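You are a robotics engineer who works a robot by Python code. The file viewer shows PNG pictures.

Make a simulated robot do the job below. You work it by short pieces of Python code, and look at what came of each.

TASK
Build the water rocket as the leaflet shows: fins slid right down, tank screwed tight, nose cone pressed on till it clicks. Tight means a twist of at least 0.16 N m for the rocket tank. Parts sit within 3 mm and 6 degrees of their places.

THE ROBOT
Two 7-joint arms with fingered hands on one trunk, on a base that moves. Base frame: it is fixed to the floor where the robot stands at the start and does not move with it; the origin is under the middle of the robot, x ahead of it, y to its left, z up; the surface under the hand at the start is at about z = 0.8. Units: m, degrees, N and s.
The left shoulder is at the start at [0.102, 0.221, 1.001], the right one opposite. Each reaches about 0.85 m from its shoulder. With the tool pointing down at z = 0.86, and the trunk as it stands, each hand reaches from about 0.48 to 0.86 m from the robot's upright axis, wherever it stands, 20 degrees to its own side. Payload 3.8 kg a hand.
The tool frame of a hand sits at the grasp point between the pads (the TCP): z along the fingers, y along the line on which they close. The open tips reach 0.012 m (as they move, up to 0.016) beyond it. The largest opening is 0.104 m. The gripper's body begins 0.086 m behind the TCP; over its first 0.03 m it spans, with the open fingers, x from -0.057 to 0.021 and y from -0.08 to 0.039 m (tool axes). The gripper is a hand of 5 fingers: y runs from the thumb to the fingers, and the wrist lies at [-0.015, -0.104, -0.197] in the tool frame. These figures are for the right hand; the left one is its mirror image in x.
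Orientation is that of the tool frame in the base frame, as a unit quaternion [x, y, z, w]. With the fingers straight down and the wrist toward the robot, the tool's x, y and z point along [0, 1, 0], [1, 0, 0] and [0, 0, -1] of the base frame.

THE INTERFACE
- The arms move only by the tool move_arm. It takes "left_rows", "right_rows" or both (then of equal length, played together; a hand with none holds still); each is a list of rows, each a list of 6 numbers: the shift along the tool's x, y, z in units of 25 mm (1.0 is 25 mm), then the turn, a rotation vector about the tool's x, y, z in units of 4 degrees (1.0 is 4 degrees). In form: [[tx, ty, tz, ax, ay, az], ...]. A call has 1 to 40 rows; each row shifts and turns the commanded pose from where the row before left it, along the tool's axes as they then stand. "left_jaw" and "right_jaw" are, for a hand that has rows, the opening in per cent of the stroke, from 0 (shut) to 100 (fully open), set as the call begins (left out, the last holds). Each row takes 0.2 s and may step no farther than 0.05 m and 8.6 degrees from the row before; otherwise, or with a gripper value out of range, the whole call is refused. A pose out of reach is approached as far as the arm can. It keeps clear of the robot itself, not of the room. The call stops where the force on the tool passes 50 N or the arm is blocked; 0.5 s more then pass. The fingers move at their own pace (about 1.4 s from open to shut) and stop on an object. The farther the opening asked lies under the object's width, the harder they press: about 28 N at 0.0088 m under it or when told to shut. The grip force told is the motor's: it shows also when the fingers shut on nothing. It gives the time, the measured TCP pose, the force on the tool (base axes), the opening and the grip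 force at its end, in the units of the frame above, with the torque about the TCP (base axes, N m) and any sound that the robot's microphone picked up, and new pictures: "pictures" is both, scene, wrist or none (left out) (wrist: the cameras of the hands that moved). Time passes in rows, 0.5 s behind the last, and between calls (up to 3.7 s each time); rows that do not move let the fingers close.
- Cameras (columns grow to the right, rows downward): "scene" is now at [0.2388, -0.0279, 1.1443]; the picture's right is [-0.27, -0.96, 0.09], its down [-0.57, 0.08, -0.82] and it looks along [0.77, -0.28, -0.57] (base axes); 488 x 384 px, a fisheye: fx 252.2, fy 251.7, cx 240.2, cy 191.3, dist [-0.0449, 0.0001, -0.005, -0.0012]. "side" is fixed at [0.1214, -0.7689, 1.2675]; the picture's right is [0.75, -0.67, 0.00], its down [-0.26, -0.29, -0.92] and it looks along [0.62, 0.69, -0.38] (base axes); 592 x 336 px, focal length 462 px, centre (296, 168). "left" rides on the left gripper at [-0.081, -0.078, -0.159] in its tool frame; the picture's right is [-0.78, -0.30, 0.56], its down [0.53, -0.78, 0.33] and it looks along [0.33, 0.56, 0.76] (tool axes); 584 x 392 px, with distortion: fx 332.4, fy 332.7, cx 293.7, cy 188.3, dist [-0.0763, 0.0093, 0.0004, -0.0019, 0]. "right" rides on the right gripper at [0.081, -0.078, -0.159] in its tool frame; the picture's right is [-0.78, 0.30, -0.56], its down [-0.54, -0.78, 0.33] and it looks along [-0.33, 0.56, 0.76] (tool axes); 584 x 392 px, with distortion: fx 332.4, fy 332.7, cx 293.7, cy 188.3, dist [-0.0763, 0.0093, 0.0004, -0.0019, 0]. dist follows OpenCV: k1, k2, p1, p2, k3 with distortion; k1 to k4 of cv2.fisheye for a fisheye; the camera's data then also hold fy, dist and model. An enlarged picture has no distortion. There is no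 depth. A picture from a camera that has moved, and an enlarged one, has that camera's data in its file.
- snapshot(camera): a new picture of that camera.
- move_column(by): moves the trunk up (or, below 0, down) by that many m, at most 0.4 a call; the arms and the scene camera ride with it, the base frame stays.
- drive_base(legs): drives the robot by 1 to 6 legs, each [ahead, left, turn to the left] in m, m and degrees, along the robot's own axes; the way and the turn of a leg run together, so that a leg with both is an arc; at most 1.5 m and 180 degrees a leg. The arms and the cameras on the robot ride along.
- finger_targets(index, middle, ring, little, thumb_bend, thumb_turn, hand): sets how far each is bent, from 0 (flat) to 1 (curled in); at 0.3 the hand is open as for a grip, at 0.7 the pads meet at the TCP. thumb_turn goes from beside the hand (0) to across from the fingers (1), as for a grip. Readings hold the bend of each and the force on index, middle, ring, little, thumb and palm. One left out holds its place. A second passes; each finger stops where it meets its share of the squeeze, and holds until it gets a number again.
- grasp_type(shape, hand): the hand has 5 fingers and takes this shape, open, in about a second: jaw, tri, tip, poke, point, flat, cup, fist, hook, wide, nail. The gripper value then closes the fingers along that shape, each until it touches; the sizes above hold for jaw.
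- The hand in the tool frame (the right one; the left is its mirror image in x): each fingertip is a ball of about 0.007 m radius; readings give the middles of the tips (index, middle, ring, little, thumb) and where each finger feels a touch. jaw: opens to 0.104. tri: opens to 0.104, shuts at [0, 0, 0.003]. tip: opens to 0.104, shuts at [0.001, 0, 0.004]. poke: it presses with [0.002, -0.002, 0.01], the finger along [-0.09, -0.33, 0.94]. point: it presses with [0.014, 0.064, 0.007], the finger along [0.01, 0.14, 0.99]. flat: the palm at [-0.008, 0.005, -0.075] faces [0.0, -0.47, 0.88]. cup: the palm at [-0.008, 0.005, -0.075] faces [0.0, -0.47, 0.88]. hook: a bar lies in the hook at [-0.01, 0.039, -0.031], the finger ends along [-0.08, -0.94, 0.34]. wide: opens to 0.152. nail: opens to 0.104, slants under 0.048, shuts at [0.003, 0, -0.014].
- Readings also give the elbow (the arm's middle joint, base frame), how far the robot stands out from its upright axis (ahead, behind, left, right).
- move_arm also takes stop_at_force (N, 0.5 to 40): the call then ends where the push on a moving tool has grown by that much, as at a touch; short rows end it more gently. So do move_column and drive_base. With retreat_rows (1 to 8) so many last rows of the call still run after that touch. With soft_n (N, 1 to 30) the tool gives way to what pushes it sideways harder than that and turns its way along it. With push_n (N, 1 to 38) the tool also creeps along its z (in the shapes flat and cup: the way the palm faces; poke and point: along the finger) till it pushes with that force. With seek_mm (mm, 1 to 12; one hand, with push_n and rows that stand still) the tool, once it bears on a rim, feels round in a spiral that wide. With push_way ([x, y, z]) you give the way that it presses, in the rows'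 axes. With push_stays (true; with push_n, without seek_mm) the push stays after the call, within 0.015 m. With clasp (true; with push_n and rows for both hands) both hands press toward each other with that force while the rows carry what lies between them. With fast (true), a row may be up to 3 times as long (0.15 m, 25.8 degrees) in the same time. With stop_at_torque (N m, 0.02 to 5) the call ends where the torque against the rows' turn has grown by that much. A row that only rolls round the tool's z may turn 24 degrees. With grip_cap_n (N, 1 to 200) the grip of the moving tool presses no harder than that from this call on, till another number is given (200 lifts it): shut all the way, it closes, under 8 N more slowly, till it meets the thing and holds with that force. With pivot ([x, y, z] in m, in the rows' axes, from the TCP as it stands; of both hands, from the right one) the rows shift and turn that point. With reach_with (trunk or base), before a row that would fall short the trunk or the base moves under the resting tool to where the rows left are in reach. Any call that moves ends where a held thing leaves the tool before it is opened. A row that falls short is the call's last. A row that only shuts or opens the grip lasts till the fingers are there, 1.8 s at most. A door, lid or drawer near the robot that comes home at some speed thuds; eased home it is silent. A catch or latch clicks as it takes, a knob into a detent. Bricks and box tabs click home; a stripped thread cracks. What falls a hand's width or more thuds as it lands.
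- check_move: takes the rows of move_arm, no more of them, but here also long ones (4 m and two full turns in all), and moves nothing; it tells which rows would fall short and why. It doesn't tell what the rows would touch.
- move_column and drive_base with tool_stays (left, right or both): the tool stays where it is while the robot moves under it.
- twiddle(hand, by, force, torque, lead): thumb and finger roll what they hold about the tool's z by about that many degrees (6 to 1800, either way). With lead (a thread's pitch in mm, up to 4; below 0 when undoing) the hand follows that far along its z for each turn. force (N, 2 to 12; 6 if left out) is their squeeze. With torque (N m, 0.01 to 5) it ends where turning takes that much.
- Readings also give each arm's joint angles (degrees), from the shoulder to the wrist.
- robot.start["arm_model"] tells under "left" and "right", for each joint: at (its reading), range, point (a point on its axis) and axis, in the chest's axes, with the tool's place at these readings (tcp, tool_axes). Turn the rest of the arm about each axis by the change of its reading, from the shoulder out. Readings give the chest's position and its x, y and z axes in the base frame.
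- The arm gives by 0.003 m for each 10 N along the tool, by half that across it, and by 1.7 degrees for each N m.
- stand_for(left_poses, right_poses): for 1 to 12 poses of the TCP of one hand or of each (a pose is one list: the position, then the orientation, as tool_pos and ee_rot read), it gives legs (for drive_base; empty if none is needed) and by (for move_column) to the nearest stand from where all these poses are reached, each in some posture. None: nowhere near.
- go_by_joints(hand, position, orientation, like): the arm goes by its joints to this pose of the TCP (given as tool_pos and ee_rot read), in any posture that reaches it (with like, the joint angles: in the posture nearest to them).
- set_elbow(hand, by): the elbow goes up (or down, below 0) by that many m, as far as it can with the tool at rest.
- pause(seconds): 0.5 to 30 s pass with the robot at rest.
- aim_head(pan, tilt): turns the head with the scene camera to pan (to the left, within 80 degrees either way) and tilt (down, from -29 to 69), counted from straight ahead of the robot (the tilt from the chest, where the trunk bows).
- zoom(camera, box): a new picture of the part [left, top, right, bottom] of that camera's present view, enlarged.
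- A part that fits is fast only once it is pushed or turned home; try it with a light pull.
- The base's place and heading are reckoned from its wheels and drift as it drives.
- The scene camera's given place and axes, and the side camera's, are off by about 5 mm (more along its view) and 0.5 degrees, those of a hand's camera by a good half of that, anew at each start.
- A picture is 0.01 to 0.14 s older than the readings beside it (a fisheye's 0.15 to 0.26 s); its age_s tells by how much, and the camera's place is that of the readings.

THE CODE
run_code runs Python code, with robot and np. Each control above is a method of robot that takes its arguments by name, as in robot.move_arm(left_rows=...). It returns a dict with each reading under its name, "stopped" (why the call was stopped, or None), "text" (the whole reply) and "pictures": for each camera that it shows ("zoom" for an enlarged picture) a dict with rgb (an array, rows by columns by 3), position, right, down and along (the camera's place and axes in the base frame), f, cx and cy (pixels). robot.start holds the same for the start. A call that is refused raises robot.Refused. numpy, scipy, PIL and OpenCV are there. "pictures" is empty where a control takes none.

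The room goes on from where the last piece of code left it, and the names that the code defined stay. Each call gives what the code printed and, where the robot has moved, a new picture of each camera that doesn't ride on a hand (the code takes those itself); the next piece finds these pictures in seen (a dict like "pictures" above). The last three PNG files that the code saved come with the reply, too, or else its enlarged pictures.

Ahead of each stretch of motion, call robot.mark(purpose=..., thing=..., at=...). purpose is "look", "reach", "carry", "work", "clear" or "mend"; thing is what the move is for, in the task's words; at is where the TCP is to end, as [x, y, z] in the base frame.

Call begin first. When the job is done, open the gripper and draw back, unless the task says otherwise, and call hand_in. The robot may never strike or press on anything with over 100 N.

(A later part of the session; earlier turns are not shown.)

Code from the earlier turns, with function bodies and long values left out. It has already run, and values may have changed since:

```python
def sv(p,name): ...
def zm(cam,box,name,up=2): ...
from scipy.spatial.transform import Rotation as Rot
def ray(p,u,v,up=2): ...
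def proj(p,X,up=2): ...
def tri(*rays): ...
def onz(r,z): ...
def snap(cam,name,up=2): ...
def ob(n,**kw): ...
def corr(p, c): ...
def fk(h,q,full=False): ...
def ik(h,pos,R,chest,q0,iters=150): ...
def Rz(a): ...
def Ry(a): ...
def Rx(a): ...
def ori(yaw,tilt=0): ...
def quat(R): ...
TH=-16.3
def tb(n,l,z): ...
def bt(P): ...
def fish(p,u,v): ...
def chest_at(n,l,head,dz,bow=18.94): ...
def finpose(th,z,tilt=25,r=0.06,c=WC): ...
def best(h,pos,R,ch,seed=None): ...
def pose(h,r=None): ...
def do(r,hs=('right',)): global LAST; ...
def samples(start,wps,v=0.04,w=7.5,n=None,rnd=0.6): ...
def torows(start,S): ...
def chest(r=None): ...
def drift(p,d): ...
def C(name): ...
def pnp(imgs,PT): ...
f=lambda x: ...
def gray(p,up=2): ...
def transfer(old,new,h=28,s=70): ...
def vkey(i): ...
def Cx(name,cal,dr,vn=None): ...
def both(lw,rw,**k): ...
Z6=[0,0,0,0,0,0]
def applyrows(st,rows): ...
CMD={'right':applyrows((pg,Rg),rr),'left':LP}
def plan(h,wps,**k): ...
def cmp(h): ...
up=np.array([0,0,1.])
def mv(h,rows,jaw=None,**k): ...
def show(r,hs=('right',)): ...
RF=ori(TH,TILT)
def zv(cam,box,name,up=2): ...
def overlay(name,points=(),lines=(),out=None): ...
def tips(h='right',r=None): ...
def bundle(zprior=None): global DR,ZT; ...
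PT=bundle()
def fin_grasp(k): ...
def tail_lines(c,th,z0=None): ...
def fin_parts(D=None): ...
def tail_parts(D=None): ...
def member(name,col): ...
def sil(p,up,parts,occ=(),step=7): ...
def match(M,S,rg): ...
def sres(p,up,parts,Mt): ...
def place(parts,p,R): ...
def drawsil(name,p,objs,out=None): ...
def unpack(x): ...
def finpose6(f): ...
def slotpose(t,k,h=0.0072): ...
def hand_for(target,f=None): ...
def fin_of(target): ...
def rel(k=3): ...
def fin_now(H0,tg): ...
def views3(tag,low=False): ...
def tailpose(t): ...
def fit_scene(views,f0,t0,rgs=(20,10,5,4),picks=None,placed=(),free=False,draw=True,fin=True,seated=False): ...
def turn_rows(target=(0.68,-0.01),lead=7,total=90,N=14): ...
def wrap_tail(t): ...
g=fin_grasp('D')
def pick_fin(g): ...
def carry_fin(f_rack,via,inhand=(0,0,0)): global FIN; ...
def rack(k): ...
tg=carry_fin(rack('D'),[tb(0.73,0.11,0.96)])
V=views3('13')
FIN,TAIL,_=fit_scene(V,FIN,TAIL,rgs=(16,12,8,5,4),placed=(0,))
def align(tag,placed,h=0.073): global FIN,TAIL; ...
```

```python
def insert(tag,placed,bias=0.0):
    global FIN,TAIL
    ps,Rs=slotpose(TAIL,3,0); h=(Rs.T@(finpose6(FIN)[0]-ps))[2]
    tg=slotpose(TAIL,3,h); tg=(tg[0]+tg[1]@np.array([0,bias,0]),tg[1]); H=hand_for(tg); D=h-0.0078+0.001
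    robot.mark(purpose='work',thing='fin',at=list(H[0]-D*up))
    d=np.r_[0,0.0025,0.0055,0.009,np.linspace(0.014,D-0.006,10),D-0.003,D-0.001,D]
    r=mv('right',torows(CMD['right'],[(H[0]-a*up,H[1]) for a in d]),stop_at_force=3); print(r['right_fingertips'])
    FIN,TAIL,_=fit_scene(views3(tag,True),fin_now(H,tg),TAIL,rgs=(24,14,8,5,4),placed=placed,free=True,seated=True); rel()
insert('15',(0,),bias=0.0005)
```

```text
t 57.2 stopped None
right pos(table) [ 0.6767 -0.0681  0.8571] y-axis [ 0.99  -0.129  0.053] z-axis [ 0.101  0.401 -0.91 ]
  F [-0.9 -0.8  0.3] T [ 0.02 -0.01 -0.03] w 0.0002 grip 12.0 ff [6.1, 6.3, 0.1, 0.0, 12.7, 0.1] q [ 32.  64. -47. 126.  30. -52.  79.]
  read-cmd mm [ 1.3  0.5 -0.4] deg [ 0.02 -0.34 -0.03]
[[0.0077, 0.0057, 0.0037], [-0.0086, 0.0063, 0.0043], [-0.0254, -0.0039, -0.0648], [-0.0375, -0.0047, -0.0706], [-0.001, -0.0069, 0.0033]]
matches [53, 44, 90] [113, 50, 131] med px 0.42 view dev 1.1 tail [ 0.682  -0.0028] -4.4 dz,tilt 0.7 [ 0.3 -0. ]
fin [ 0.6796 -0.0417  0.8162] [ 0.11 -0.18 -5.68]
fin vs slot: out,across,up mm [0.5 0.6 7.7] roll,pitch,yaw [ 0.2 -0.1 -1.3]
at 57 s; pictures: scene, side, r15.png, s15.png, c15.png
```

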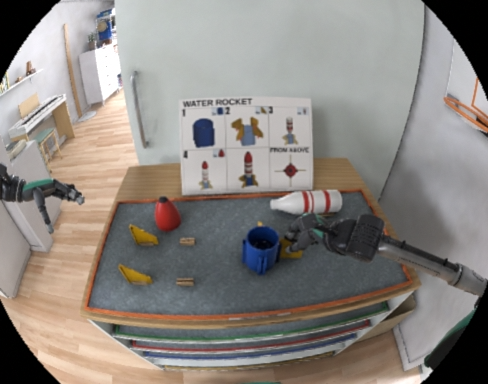

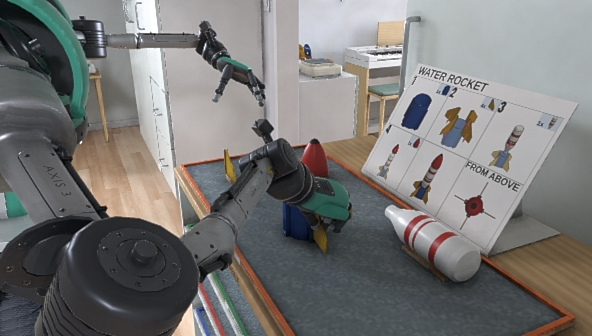

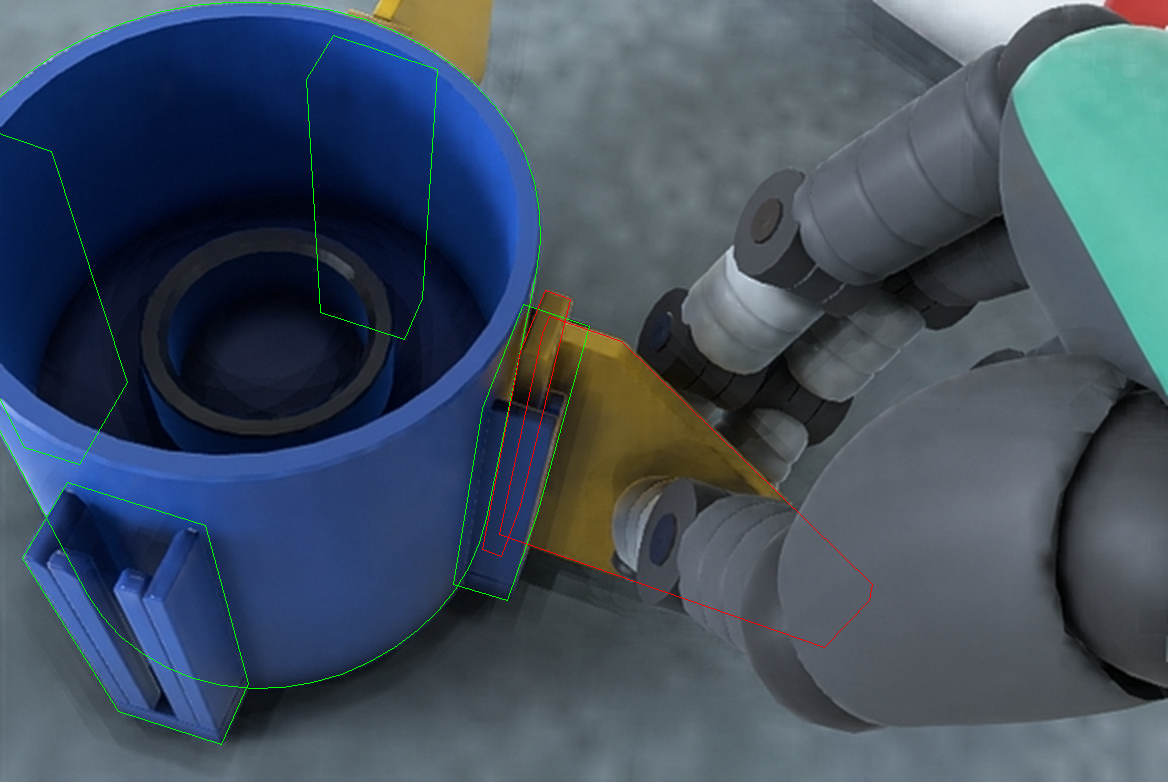

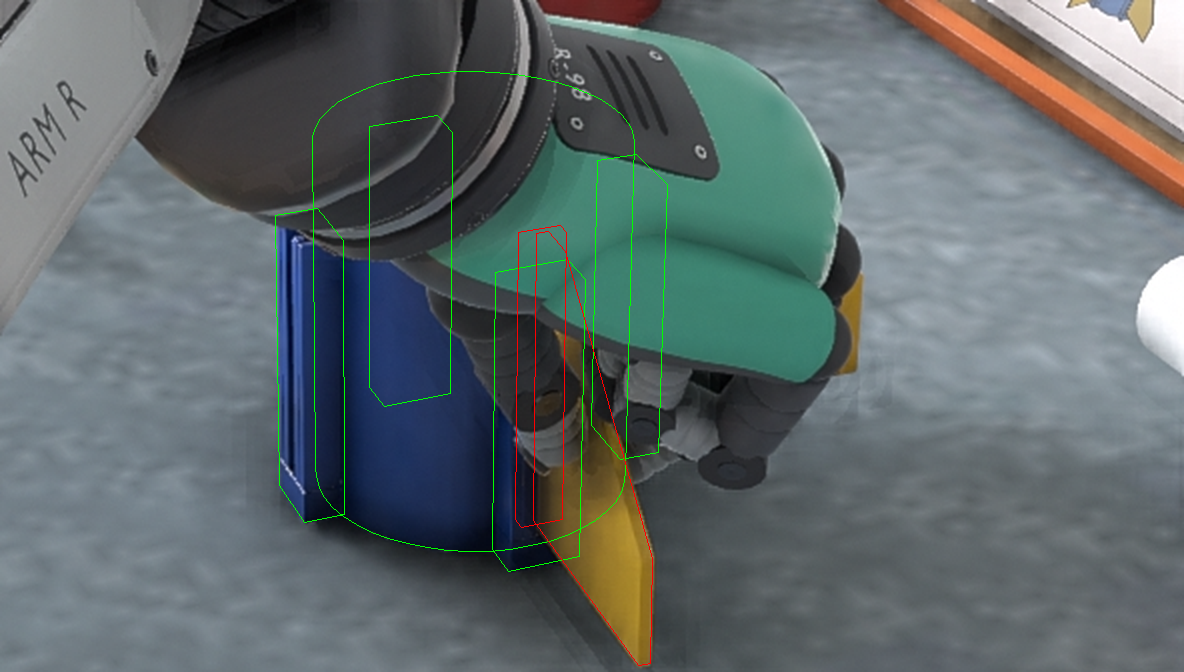

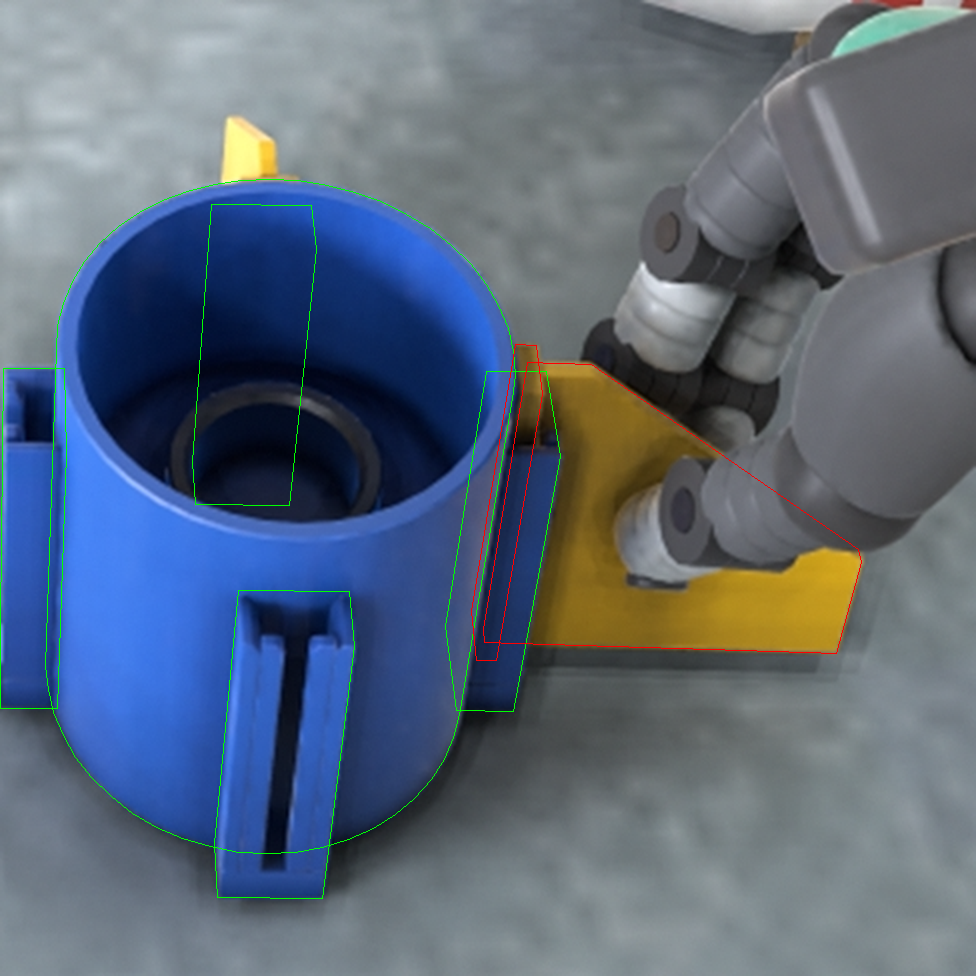

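```python
def turn(tag,placed,lead=7,total=90,target=(0.68,-0.008)):
    global FIN,TAIL
    rows,S=turn_rows(target=target,lead=lead,total=total,N=16)
    c=robot.check_move(right_rows=rows)['text'].split('\n')[0]; print(c)
    if 'every row' not in c: return
    robot.mark(purpose='work',thing='tail piece, turned by its fin',at=list(S[-1][0]))
    r=mv('right',rows); print(r['right_fingertips'])
    zv('right',[170,130,360,330],'r'+tag); zv('side',[265,170,365,255],'s'+tag); zv('scene',[215,205,298,285],'c'+tag)
    T1=np.array([*target,np.radians(total),0,0,0])
    FIN,TAIL,_=fit_scene([a+tag for a in 'rsc'],fin_of(slotpose(T1,3,0.0078)),T1,rgs=(40,25,12,6,4),free=True,seated=True,placed=placed); rel()
turn('16',(0,))
```

```text
every row is in reach
Traceback (most recent call last):
  File "code51", line 12, in <module>
    turn('16',(0,))
    ~~~~^^^^^^^^^^^
  File "code51", line 8, in turn
    r=mv('right',rows); print(r['right_fingertips'])
  File "code31", line 5, in mv
    r=do(robot.move_arm(**kw,**k),(h,))
         ~~~~~~~~~~~~~~^^^^^^^^^^
Refused: row 2 steps farther than a row can; nothing moved
at 57 s; pictures: scene, side
```

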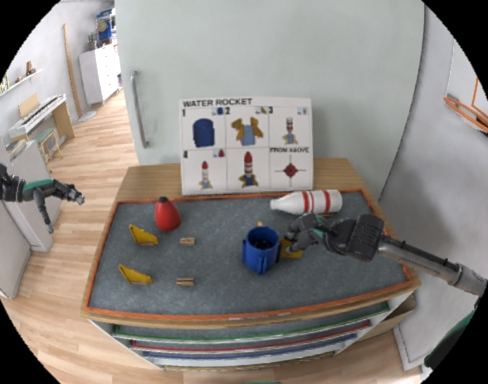

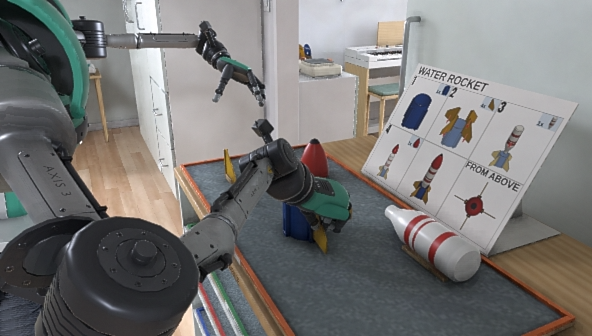

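```python
def turn_rows(target=(0.68,-0.01),lead=7,total=90,N=14):
    t=TAIL.copy(); th0=np.degrees(t[2]); ps,Rs=slotpose(t,3,0); pf,Rf=finpose6(FIN)
    y0=np.degrees(Rot.from_matrix(Rs.T@Rf).as_rotvec()[2]); S=[]
    def H(c,th,y,lv):
        tt=np.r_[c,np.radians(th),t[3:]*(1-lv)]; p,R=slotpose(tt,3,0.0078+0.0004*lv); return hand_for((p,R@Rz(y)))
    u=np.linspace(0,1,N+1)[1:]; e=0.4*(1-np.cos(np.pi*u))/2+0.6*u
    for i,a in enumerate(e):
        lv=min(1,(i+1)/3)
        S.append(H(t[:2]+(np.array(target)-t[:2])*a,th0+(total-th0)*a,y0+(lead-y0)*lv,lv))
    S+=[H(np.array(target),total,lead/2,1),H(np.array(target),total,0,1)]
    return torows(CMD['right'],S),S
turn('16',(0,))
```

```text
every row is in reach
t 61.2 stopped None
right pos(table) [ 0.7469 -0.0096  0.8575] y-axis [0.034 0.999 0.041] z-axis [-0.409  0.051 -0.911]
  F [0.  0.3 1.7] T [-0.03  0.03 -0.03] w 0.0002 grip 11.8 ff [6.0, 6.3, 0.1, 0.1, 12.3, 0.0] q [ 72.  16. -58.  38. 101. -93. -64.]
  read-cmd mm [ 1.3 -0.3  0. ] deg [-0.2   0.17 -0.28]
[[0.0082, 0.0052, 0.0039], [-0.0086, 0.0063, 0.0043], [-0.0254, -0.0039, -0.0648], [-0.0375, -0.0047, -0.0706], [-0.0006, -0.0077, 0.0024]]
matches [42, 59, 9] [107, 107, 123] med px 0.52 view dev 0.7 tail [ 0.6813 -0.0093] 89.49 dz,tilt -0.1 [0.2 0.1]
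fin [ 0.7189 -0.0101  0.8158] [ 1.26  0.44 89.68]
fin vs slot: out,across,up mm [-0.8 -0.5  8. ] roll,pitch,yaw [0.3 1.  0.2]
at 61 s; pictures: scene, side, r16.png, s16.png, c16.png
```

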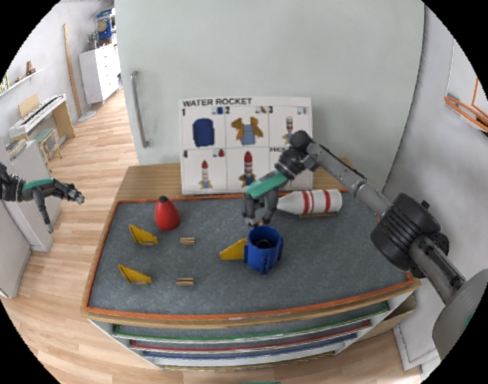

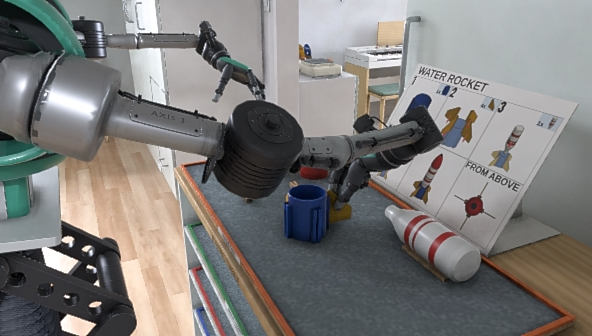

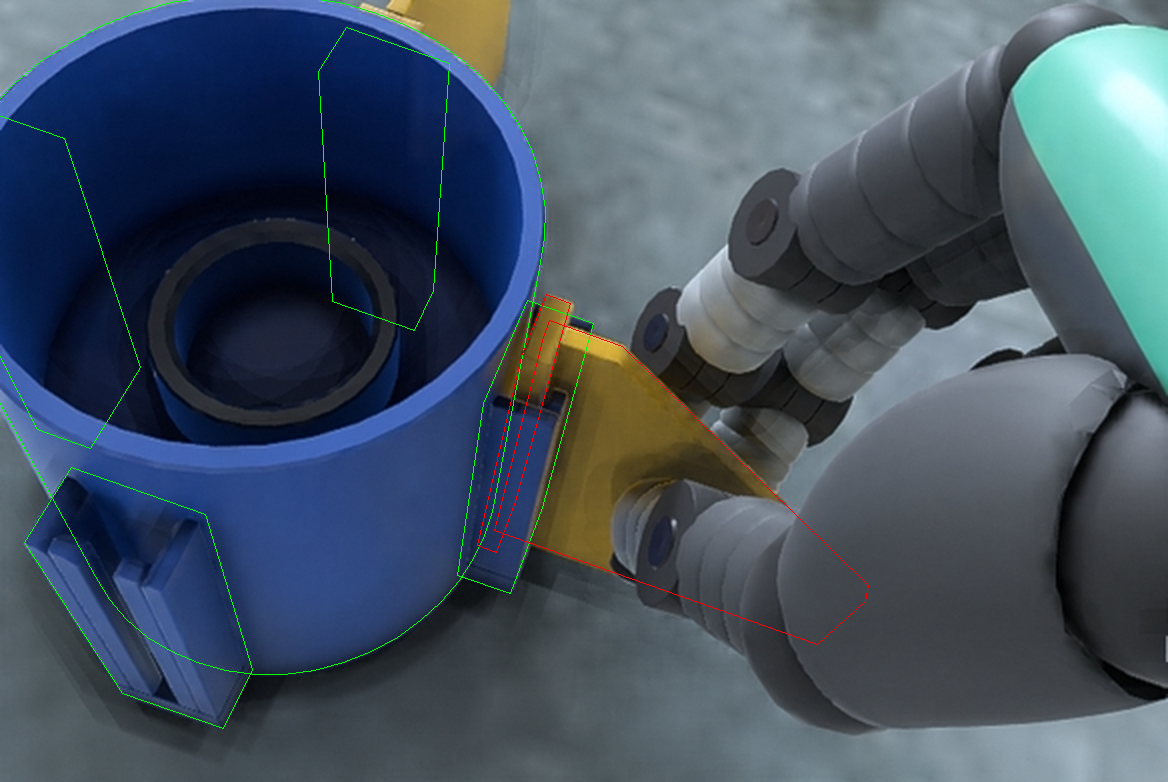

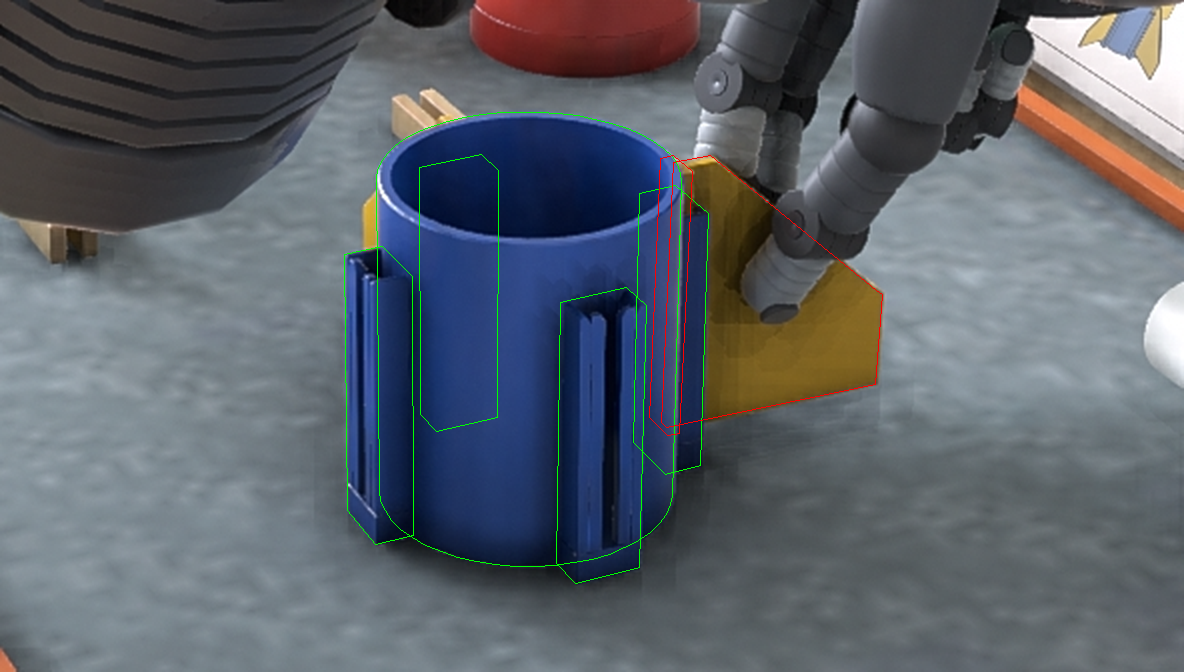

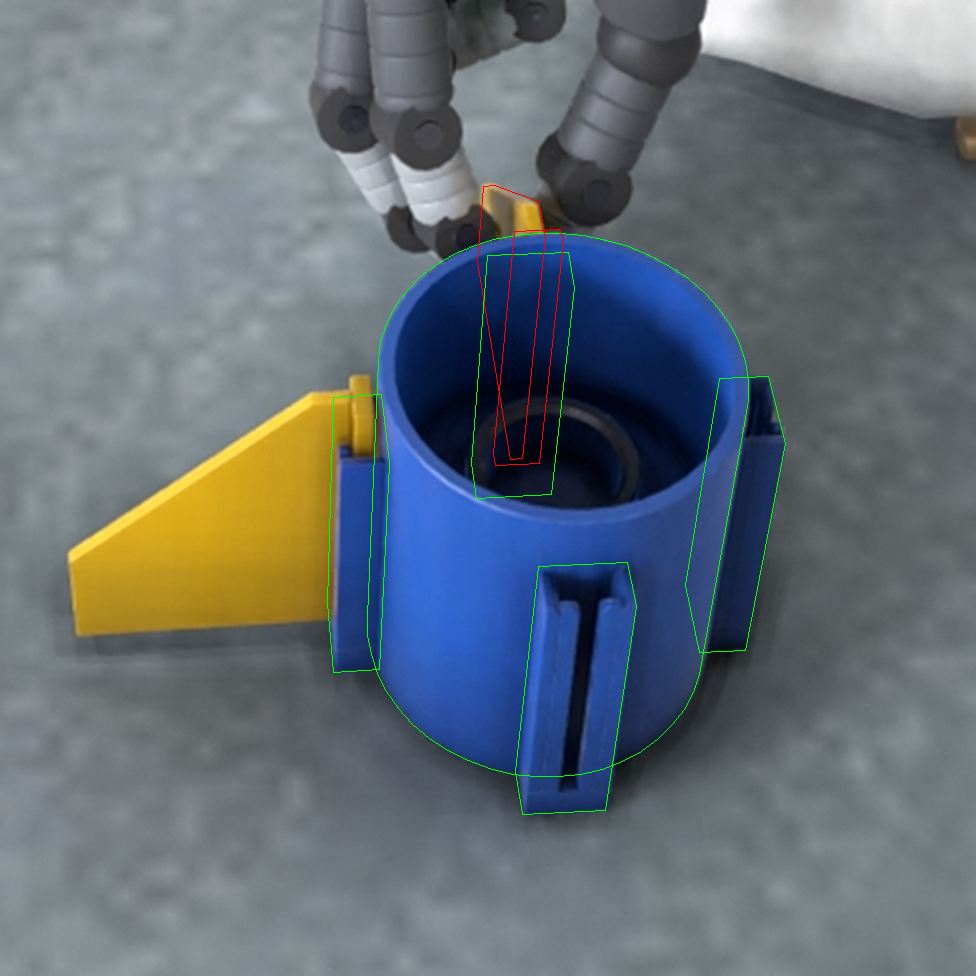

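```python
def goto_fin(k,tag):
    global TAIL
    TAIL=wrap_tail(TAIL)
    p0,R0=CMD['right']; g=fin_grasp(k); a=bt(g)
    robot.mark(purpose='reach',thing='fin',at=list(g))
    rows=[Z6]+plan('right',[(p0+0.06*up,R0,0.02),(tb(a[0]-0.005,a[1]-0.035,0.94),ori(TH+6,25)),(g+0.045*up,RF,0.03)])
    c=robot.check_move(right_rows=rows)['text'].split('\n')[0]; print(c)
    if 'every row' not in c: return
    r=mv('right',rows,jaw=28); print(r['right_fingertips'])
    zv('right',[215,190,345,320],'r'+tag); snap('left','L'+tag)
    overlay('r'+tag,[PT[n] for n in PT if n[0]==k]+tips())
    return g
g=goto_fin('C','17')
```

```text
every row is in reach
t 66.8 stopped None
right pos(table) [0.7461 0.286  0.8927] y-axis [ 1.    -0.001 -0.005] z-axis [-0.004  0.421 -0.907]
  F [-0.4 -0.3 -0.3] T [ 0.02  0.01 -0.03] w 0.0285 grip 0.0 ff [0.0, 0.0, 0.0, 0.0, 0.0, 0.0] q [ 70.   0. -75.  76.  30. -64.  85.]
  read-cmd mm [ 2.1 -0.3 -3.3] deg [-0.12  0.28 -0.04]
[[0.0089, 0.0222, 0.0044], [-0.0083, 0.0214, 0.004], [-0.0242, -0.0069, -0.0553], [-0.0369, -0.0082, -0.0621], [-0.0003, -0.0231, 0.0029]]
at 67 s; pictures: scene, side, L17.png, r17.png
```

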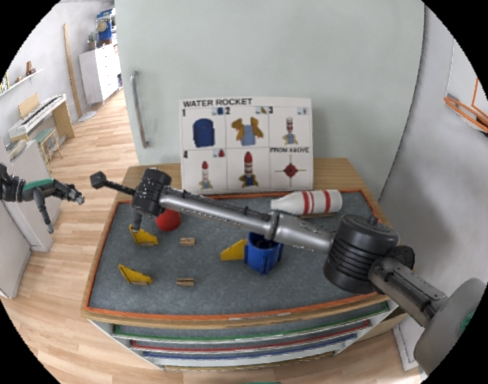

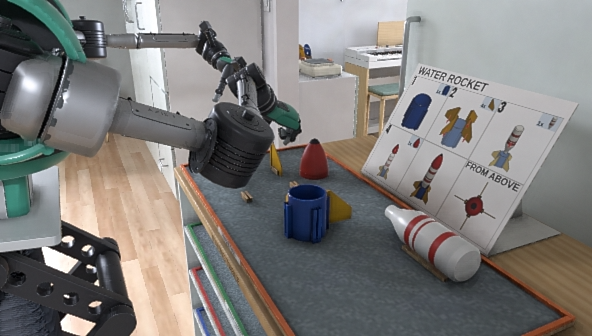

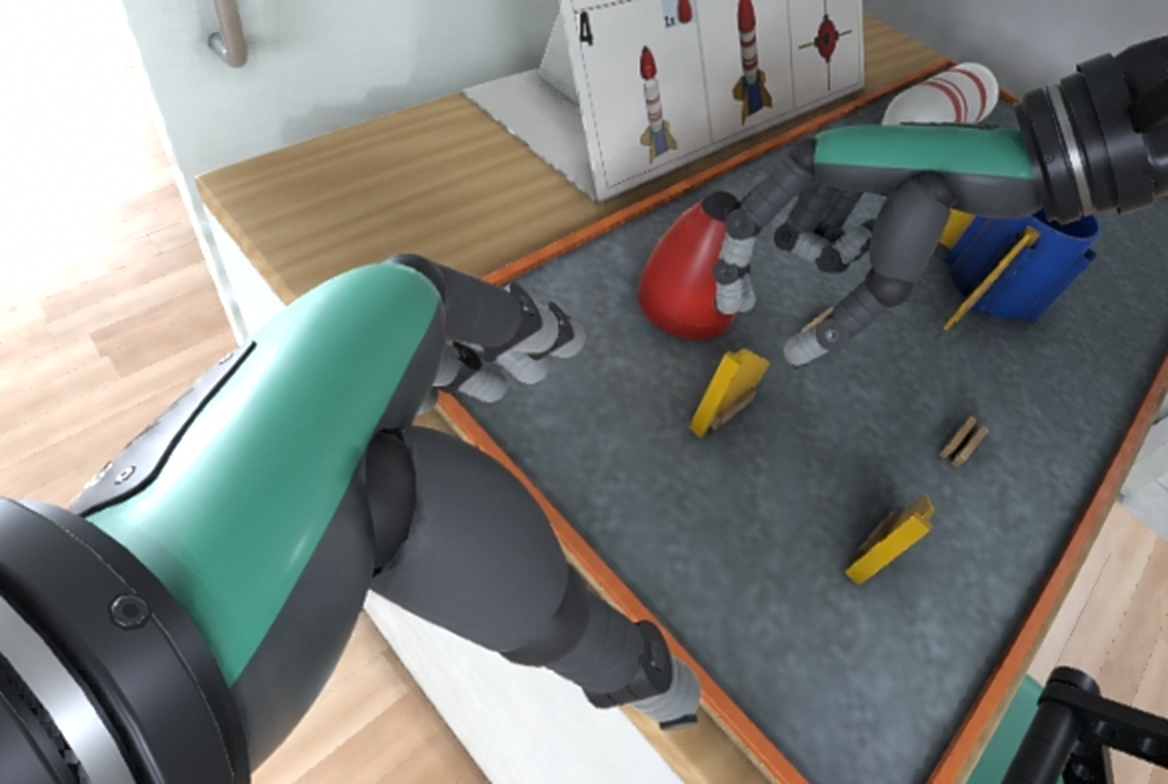

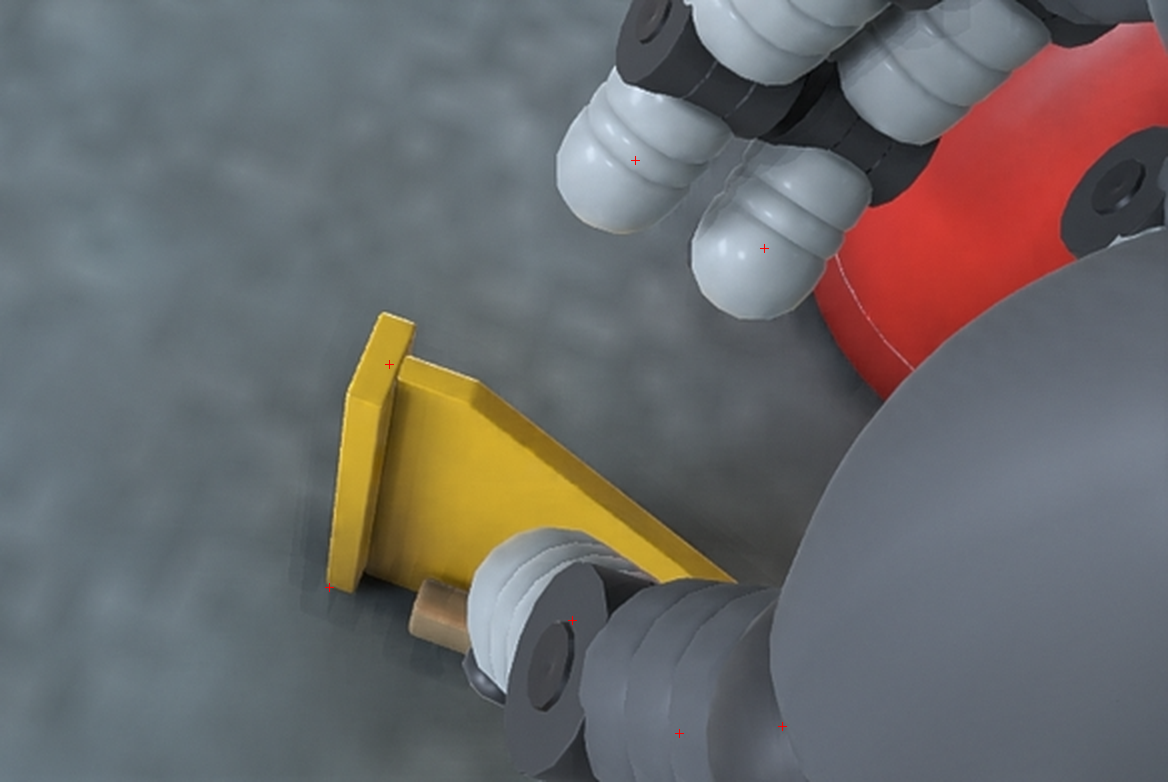

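```python
pick_fin(g+tb(0.0,-0.0005,0.0015))
tg=carry_fin(rack('C'),[tb(0.725,0.24,0.965)],inhand=(0.8,2.5,1))
V=views3('18')
FIN,TAIL,_=fit_scene(V,fin_of(tg),TAIL,rgs=(36,24,14,8,5,4),placed=(0,1)); rel()
```

```text
t 68.0 stopped None
right pos(table) [0.7452 0.2866 0.8522] y-axis [ 1.    -0.001 -0.005] z-axis [-0.004  0.421 -0.907]
  F [ 0.7 -0.1 -0.2] T [-0.02  0.02 -0.01] w 0.0285 grip 0.0 ff [0.0, 0.0, 0.0, 0.0, 0.0, 0.0] q [ 67.  -0. -78.  72.  27. -60.  87.]
  read-cmd mm [ 1.2  0.7 -0.3] deg [-0.12  0.28 -0.04]
t 70.1 stopped None
right pos(table) [0.7451 0.2866 0.8524] y-axis [ 1.    -0.001 -0.005] z-axis [-0.004  0.421 -0.907]
  F [ 1.1  0.6 -0.4] T [-0.02  0.    0.01] w 0.0 grip 12.0 ff [5.5, 6.8, 0.0, 0.1, 12.1, 0.0] q [ 67.  -0. -78.  72.  27. -60.  87.]
  read-cmd mm [ 1.   0.8 -0.1] deg [-0.12  0.28 -0.04]
[[0.0076, 0.0069, 0.0042], [-0.0096, 0.0073, 0.0044], [-0.0252, -0.0066, -0.0608], [-0.0362, -0.0071, -0.0657], [-0.0006, -0.0058, 0.0023]]
t 74.1 stopped None
right pos(table) [ 0.6828 -0.0756  0.9262] y-axis [ 0.999 -0.031  0.042] z-axis [ 0.051  0.404 -0.913]
  F [0.7 0.2 0. ] T [ 0.01 -0.01 -0.02] w 0.0 grip 12.0 ff [5.7, 6.5, 0.0, 0.0, 12.2, 0.0] q [ 55.  72. -60. 128.  49. -51.  72.]
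  read-cmd mm [ 1.7  2.  -1.8] deg [-0.28  0.09 -0.29]
[[0.0085, 0.0067, 0.0039], [-0.0089, 0.0058, 0.0037], [-0.0254, -0.0045, -0.065], [-0.0371, -0.0062, -0.0714], [-0.0006, -0.0058, 0.0023]]
matches [112, 71, 160] [102, 53, 102] med px 0.48 view dev 1.0 tail [ 0.6822 -0.0079] -0.23 dz,tilt 0.0 [ 0. -0.]
fin [ 0.6829 -0.0489  0.8836] [ 0.33  1.16 -2.51]
fin vs slot: out,across,up mm [ 2.7  0.9 75.6] roll,pitch,yaw [-1.2  0.3 -2.3]
at 74 s; pictures: scene, side, r18.png, s18.png, c18.png
```

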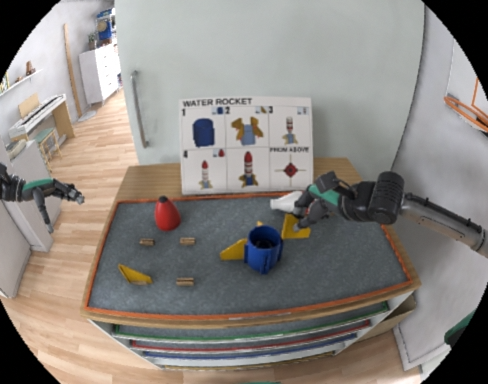

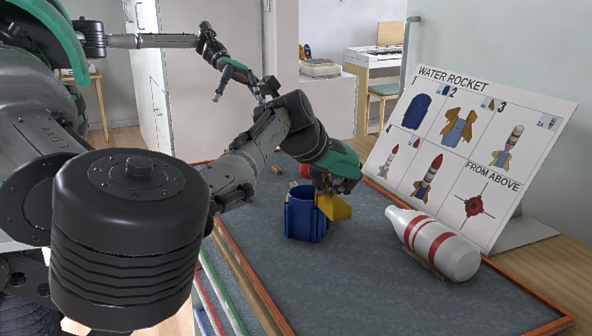

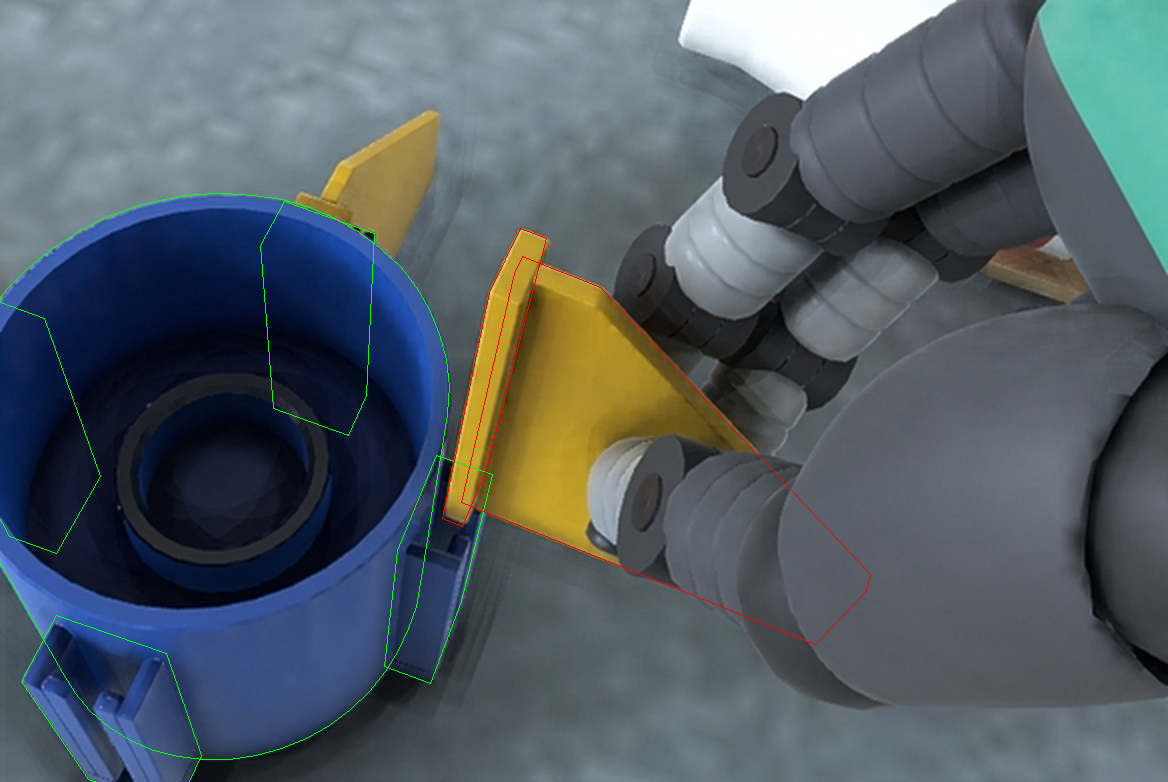

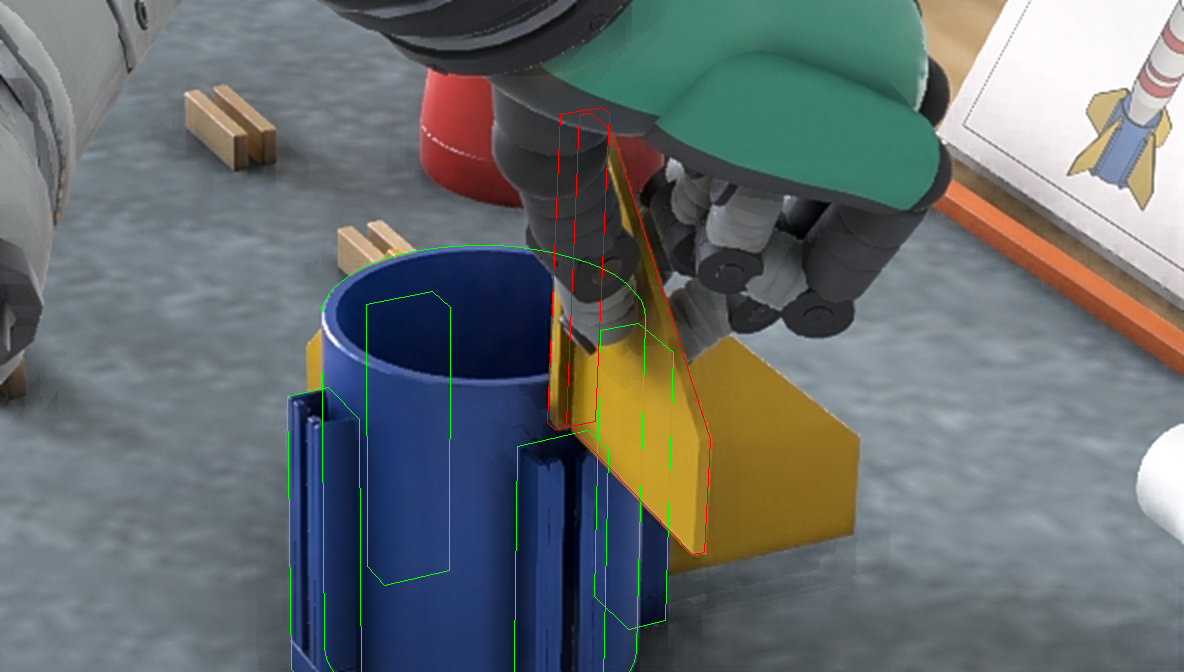

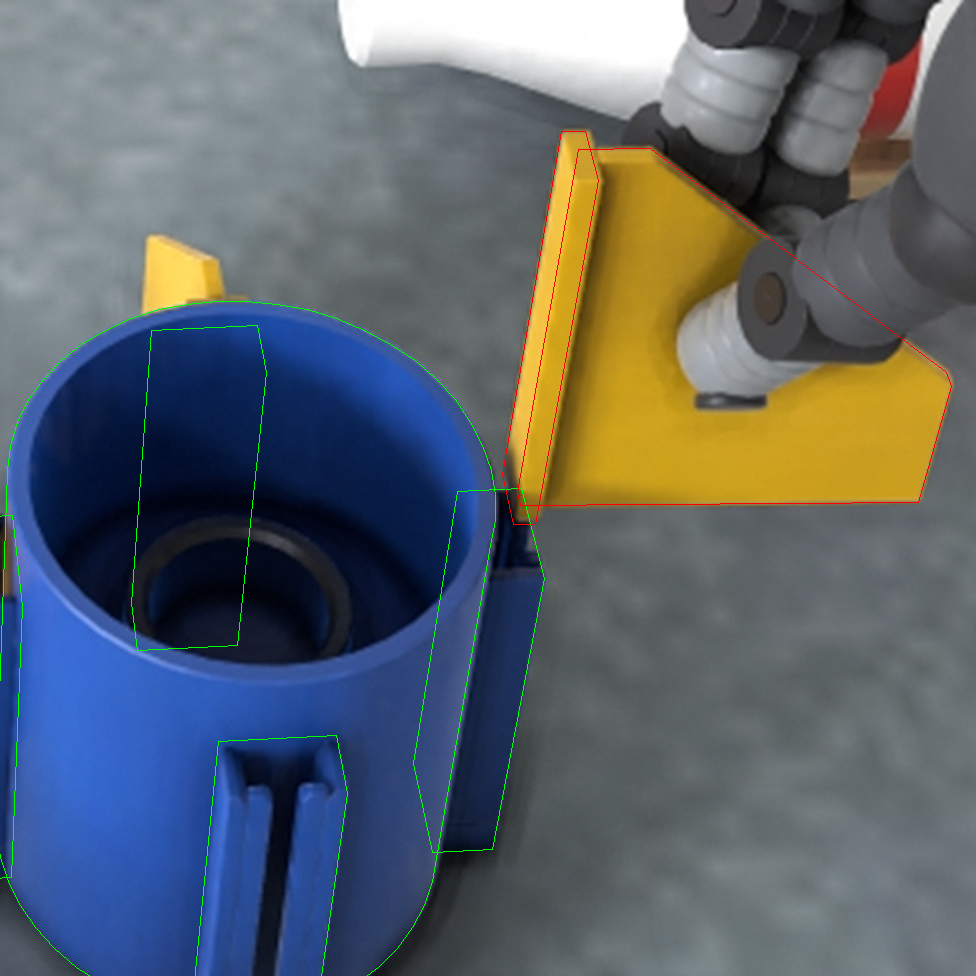

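```python
def insert(tag,placed,bias=0.0):
    global FIN,TAIL
    h=0.073; tg=slotpose(TAIL,3,h); tg=(tg[0]+tg[1]@np.array([0,bias,0]),tg[1]); H=hand_for(tg); D=h-0.0078+0.001
    robot.mark(purpose='work',thing='fin',at=list(H[0]-D*up))
    d=np.r_[0.002,0.0045,0.008,0.012,np.linspace(0.017,D-0.006,10),D-0.003,D-0.001,D]
    r=mv('right',torows(CMD['right'],samples(CMD['right'],[H],n=2)+[(H[0]-a*up,H[1]) for a in d]),stop_at_force=3); print(r['right_fingertips'])
    FIN,TAIL,_=fit_scene(views3(tag,True),fin_now(H,tg),TAIL,rgs=(24,14,8,5,4),placed=placed,free=True,seated=True); rel()
insert('19',(0,1),bias=0.0004)
```

```text
t 78.4 stopped None
right pos(table) [ 0.6822 -0.0737  0.8589] y-axis [0.998 0.012 0.066] z-axis [ 0.055  0.407 -0.912]
  F [-0.8 -0.   1.4] T [ 0.04 -0.02  0.  ] w 0.0 grip 12.1 ff [5.4, 6.6, 0.0, 0.1, 12.4, 0.0] q [ 49.  70. -65. 122.  38. -41.  73.]
  read-cmd mm [ 1.3  1.1 -0.4] deg [ 0.1  -0.11 -0.1 ]
[[0.0085, 0.0067, 0.0039], [-0.0089, 0.0058, 0.0037], [-0.0254, -0.0045, -0.065], [-0.0371, -0.0062, -0.0714], [-0.0006, -0.0058, 0.0023]]
matches [53, 48, 83] [99, 52, 133] med px 0.41 view dev 0.7 tail [ 0.6816 -0.0083] 0.41 dz,tilt 0.7 [ 0.3 -0.1]
fin [ 0.6825 -0.0467  0.8161] [ 0.48 -0.24 -0.18]
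fin vs slot: out,across,up mm [-0.   0.7  7.6] roll,pitch,yaw [ 0.2  0.2 -0.6]
at 78 s; pictures: scene, side, r19.png, s19.png, c19.png
```

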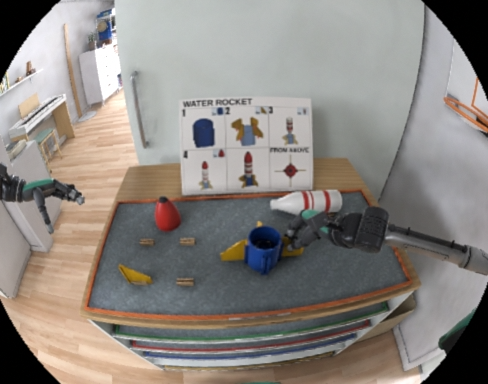

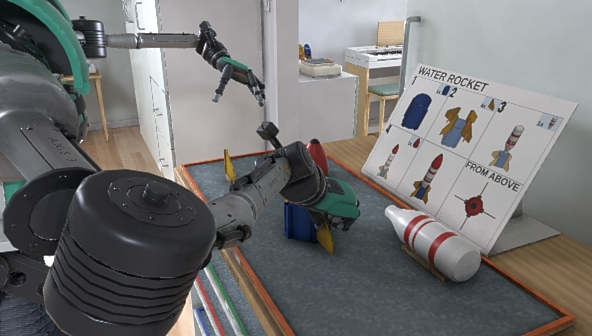

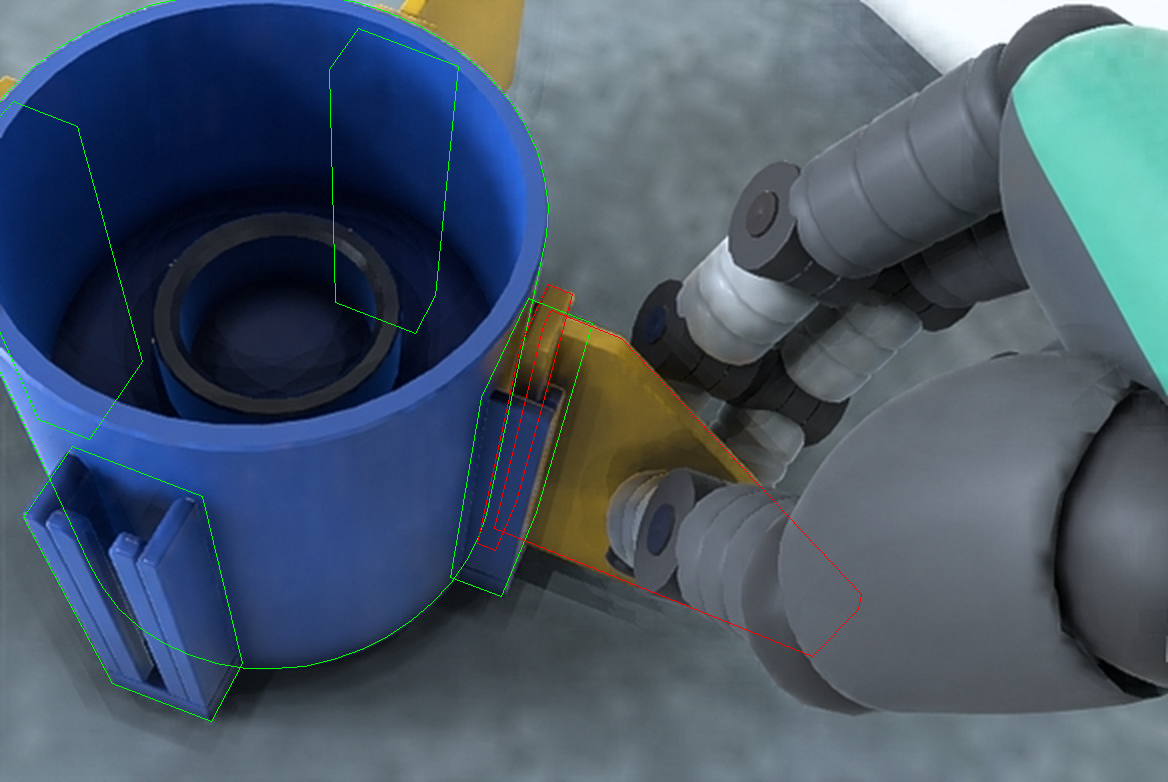

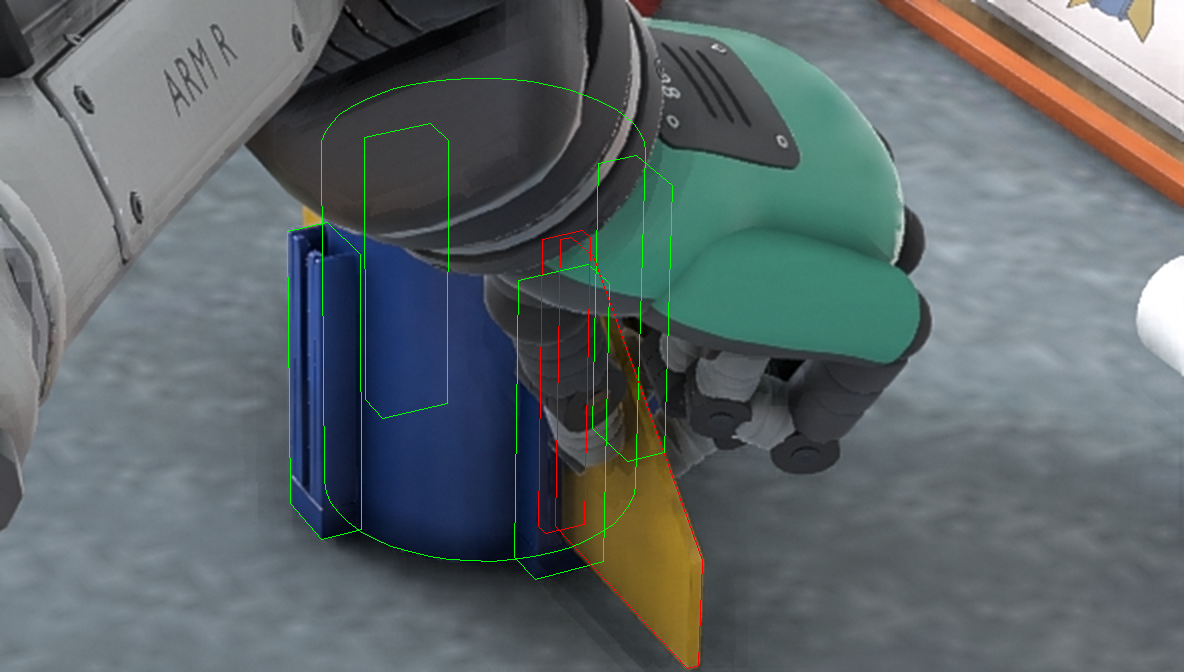

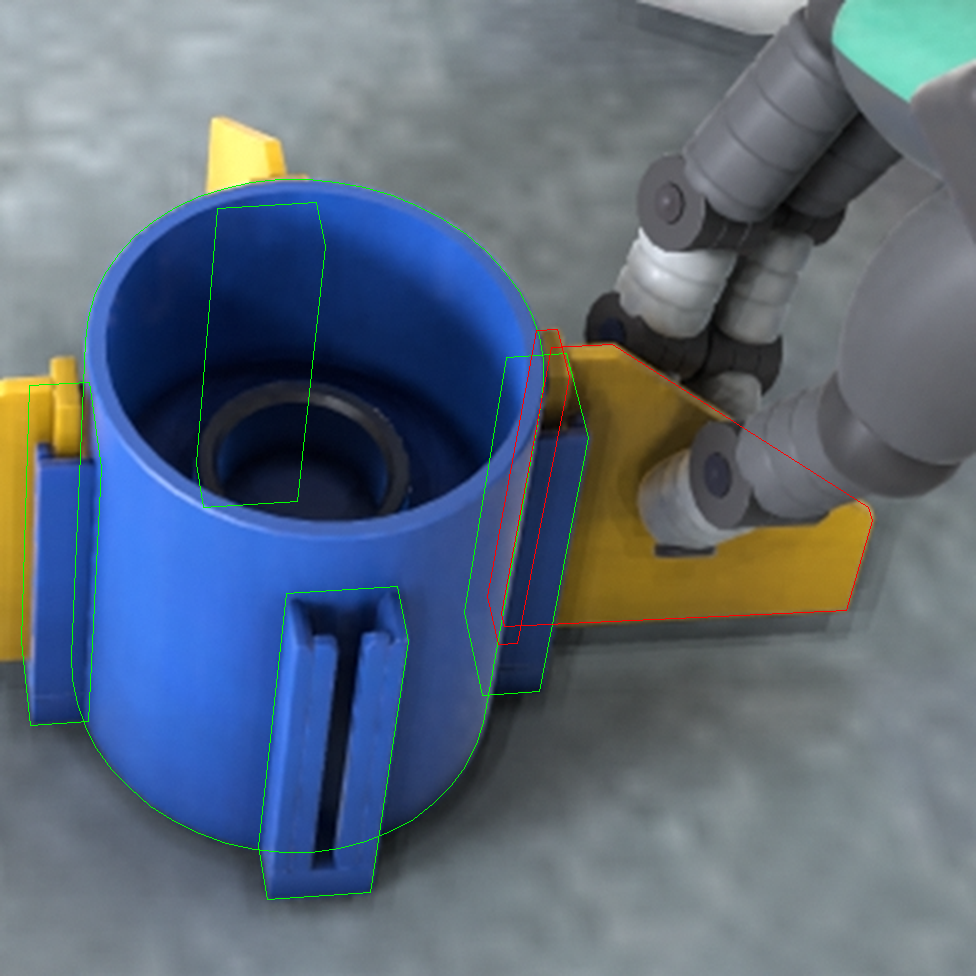

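```python
turn('20',(0,1))
```

```text
every row is in reach
t 82.5 stopped None
right pos(table) [ 0.7479 -0.0097  0.8592] y-axis [-0.014  0.998  0.059] z-axis [-0.398  0.049 -0.916]
  F [-0.4 -0.3  0.6] T [0.01 0.02 0.  ] w 0.0 grip 12.0 ff [6.0, 6.5, 0.0, 0.0, 12.5, 0.0] q [ 76.  16. -67.  35. 110. -92. -68.]
  read-cmd mm [ 1.7 -0.3 -0.4] deg [-0.03 -0.02 -0.21]
[[0.0085, 0.0067, 0.0039], [-0.0089, 0.0058, 0.0037], [-0.0254, -0.0045, -0.065], [-0.0371, -0.0062, -0.0714], [-0.0006, -0.0058, 0.0023]]
matches [33, 60, 5] [98, 84, 112] med px 0.49 view dev 1.2 tail [ 0.6814 -0.0058] 85.62 dz,tilt -0.1 [0.1 0.1]
fin [ 0.7194 -0.0087  0.8153] [ 0.63 -0.07 87.93]
fin vs slot: out,across,up mm [-0.4 -0.   7.5] roll,pitch,yaw [0.3 0.3 2.3]
at 82 s; pictures: scene, side, r20.png, s20.png, c20.png
```

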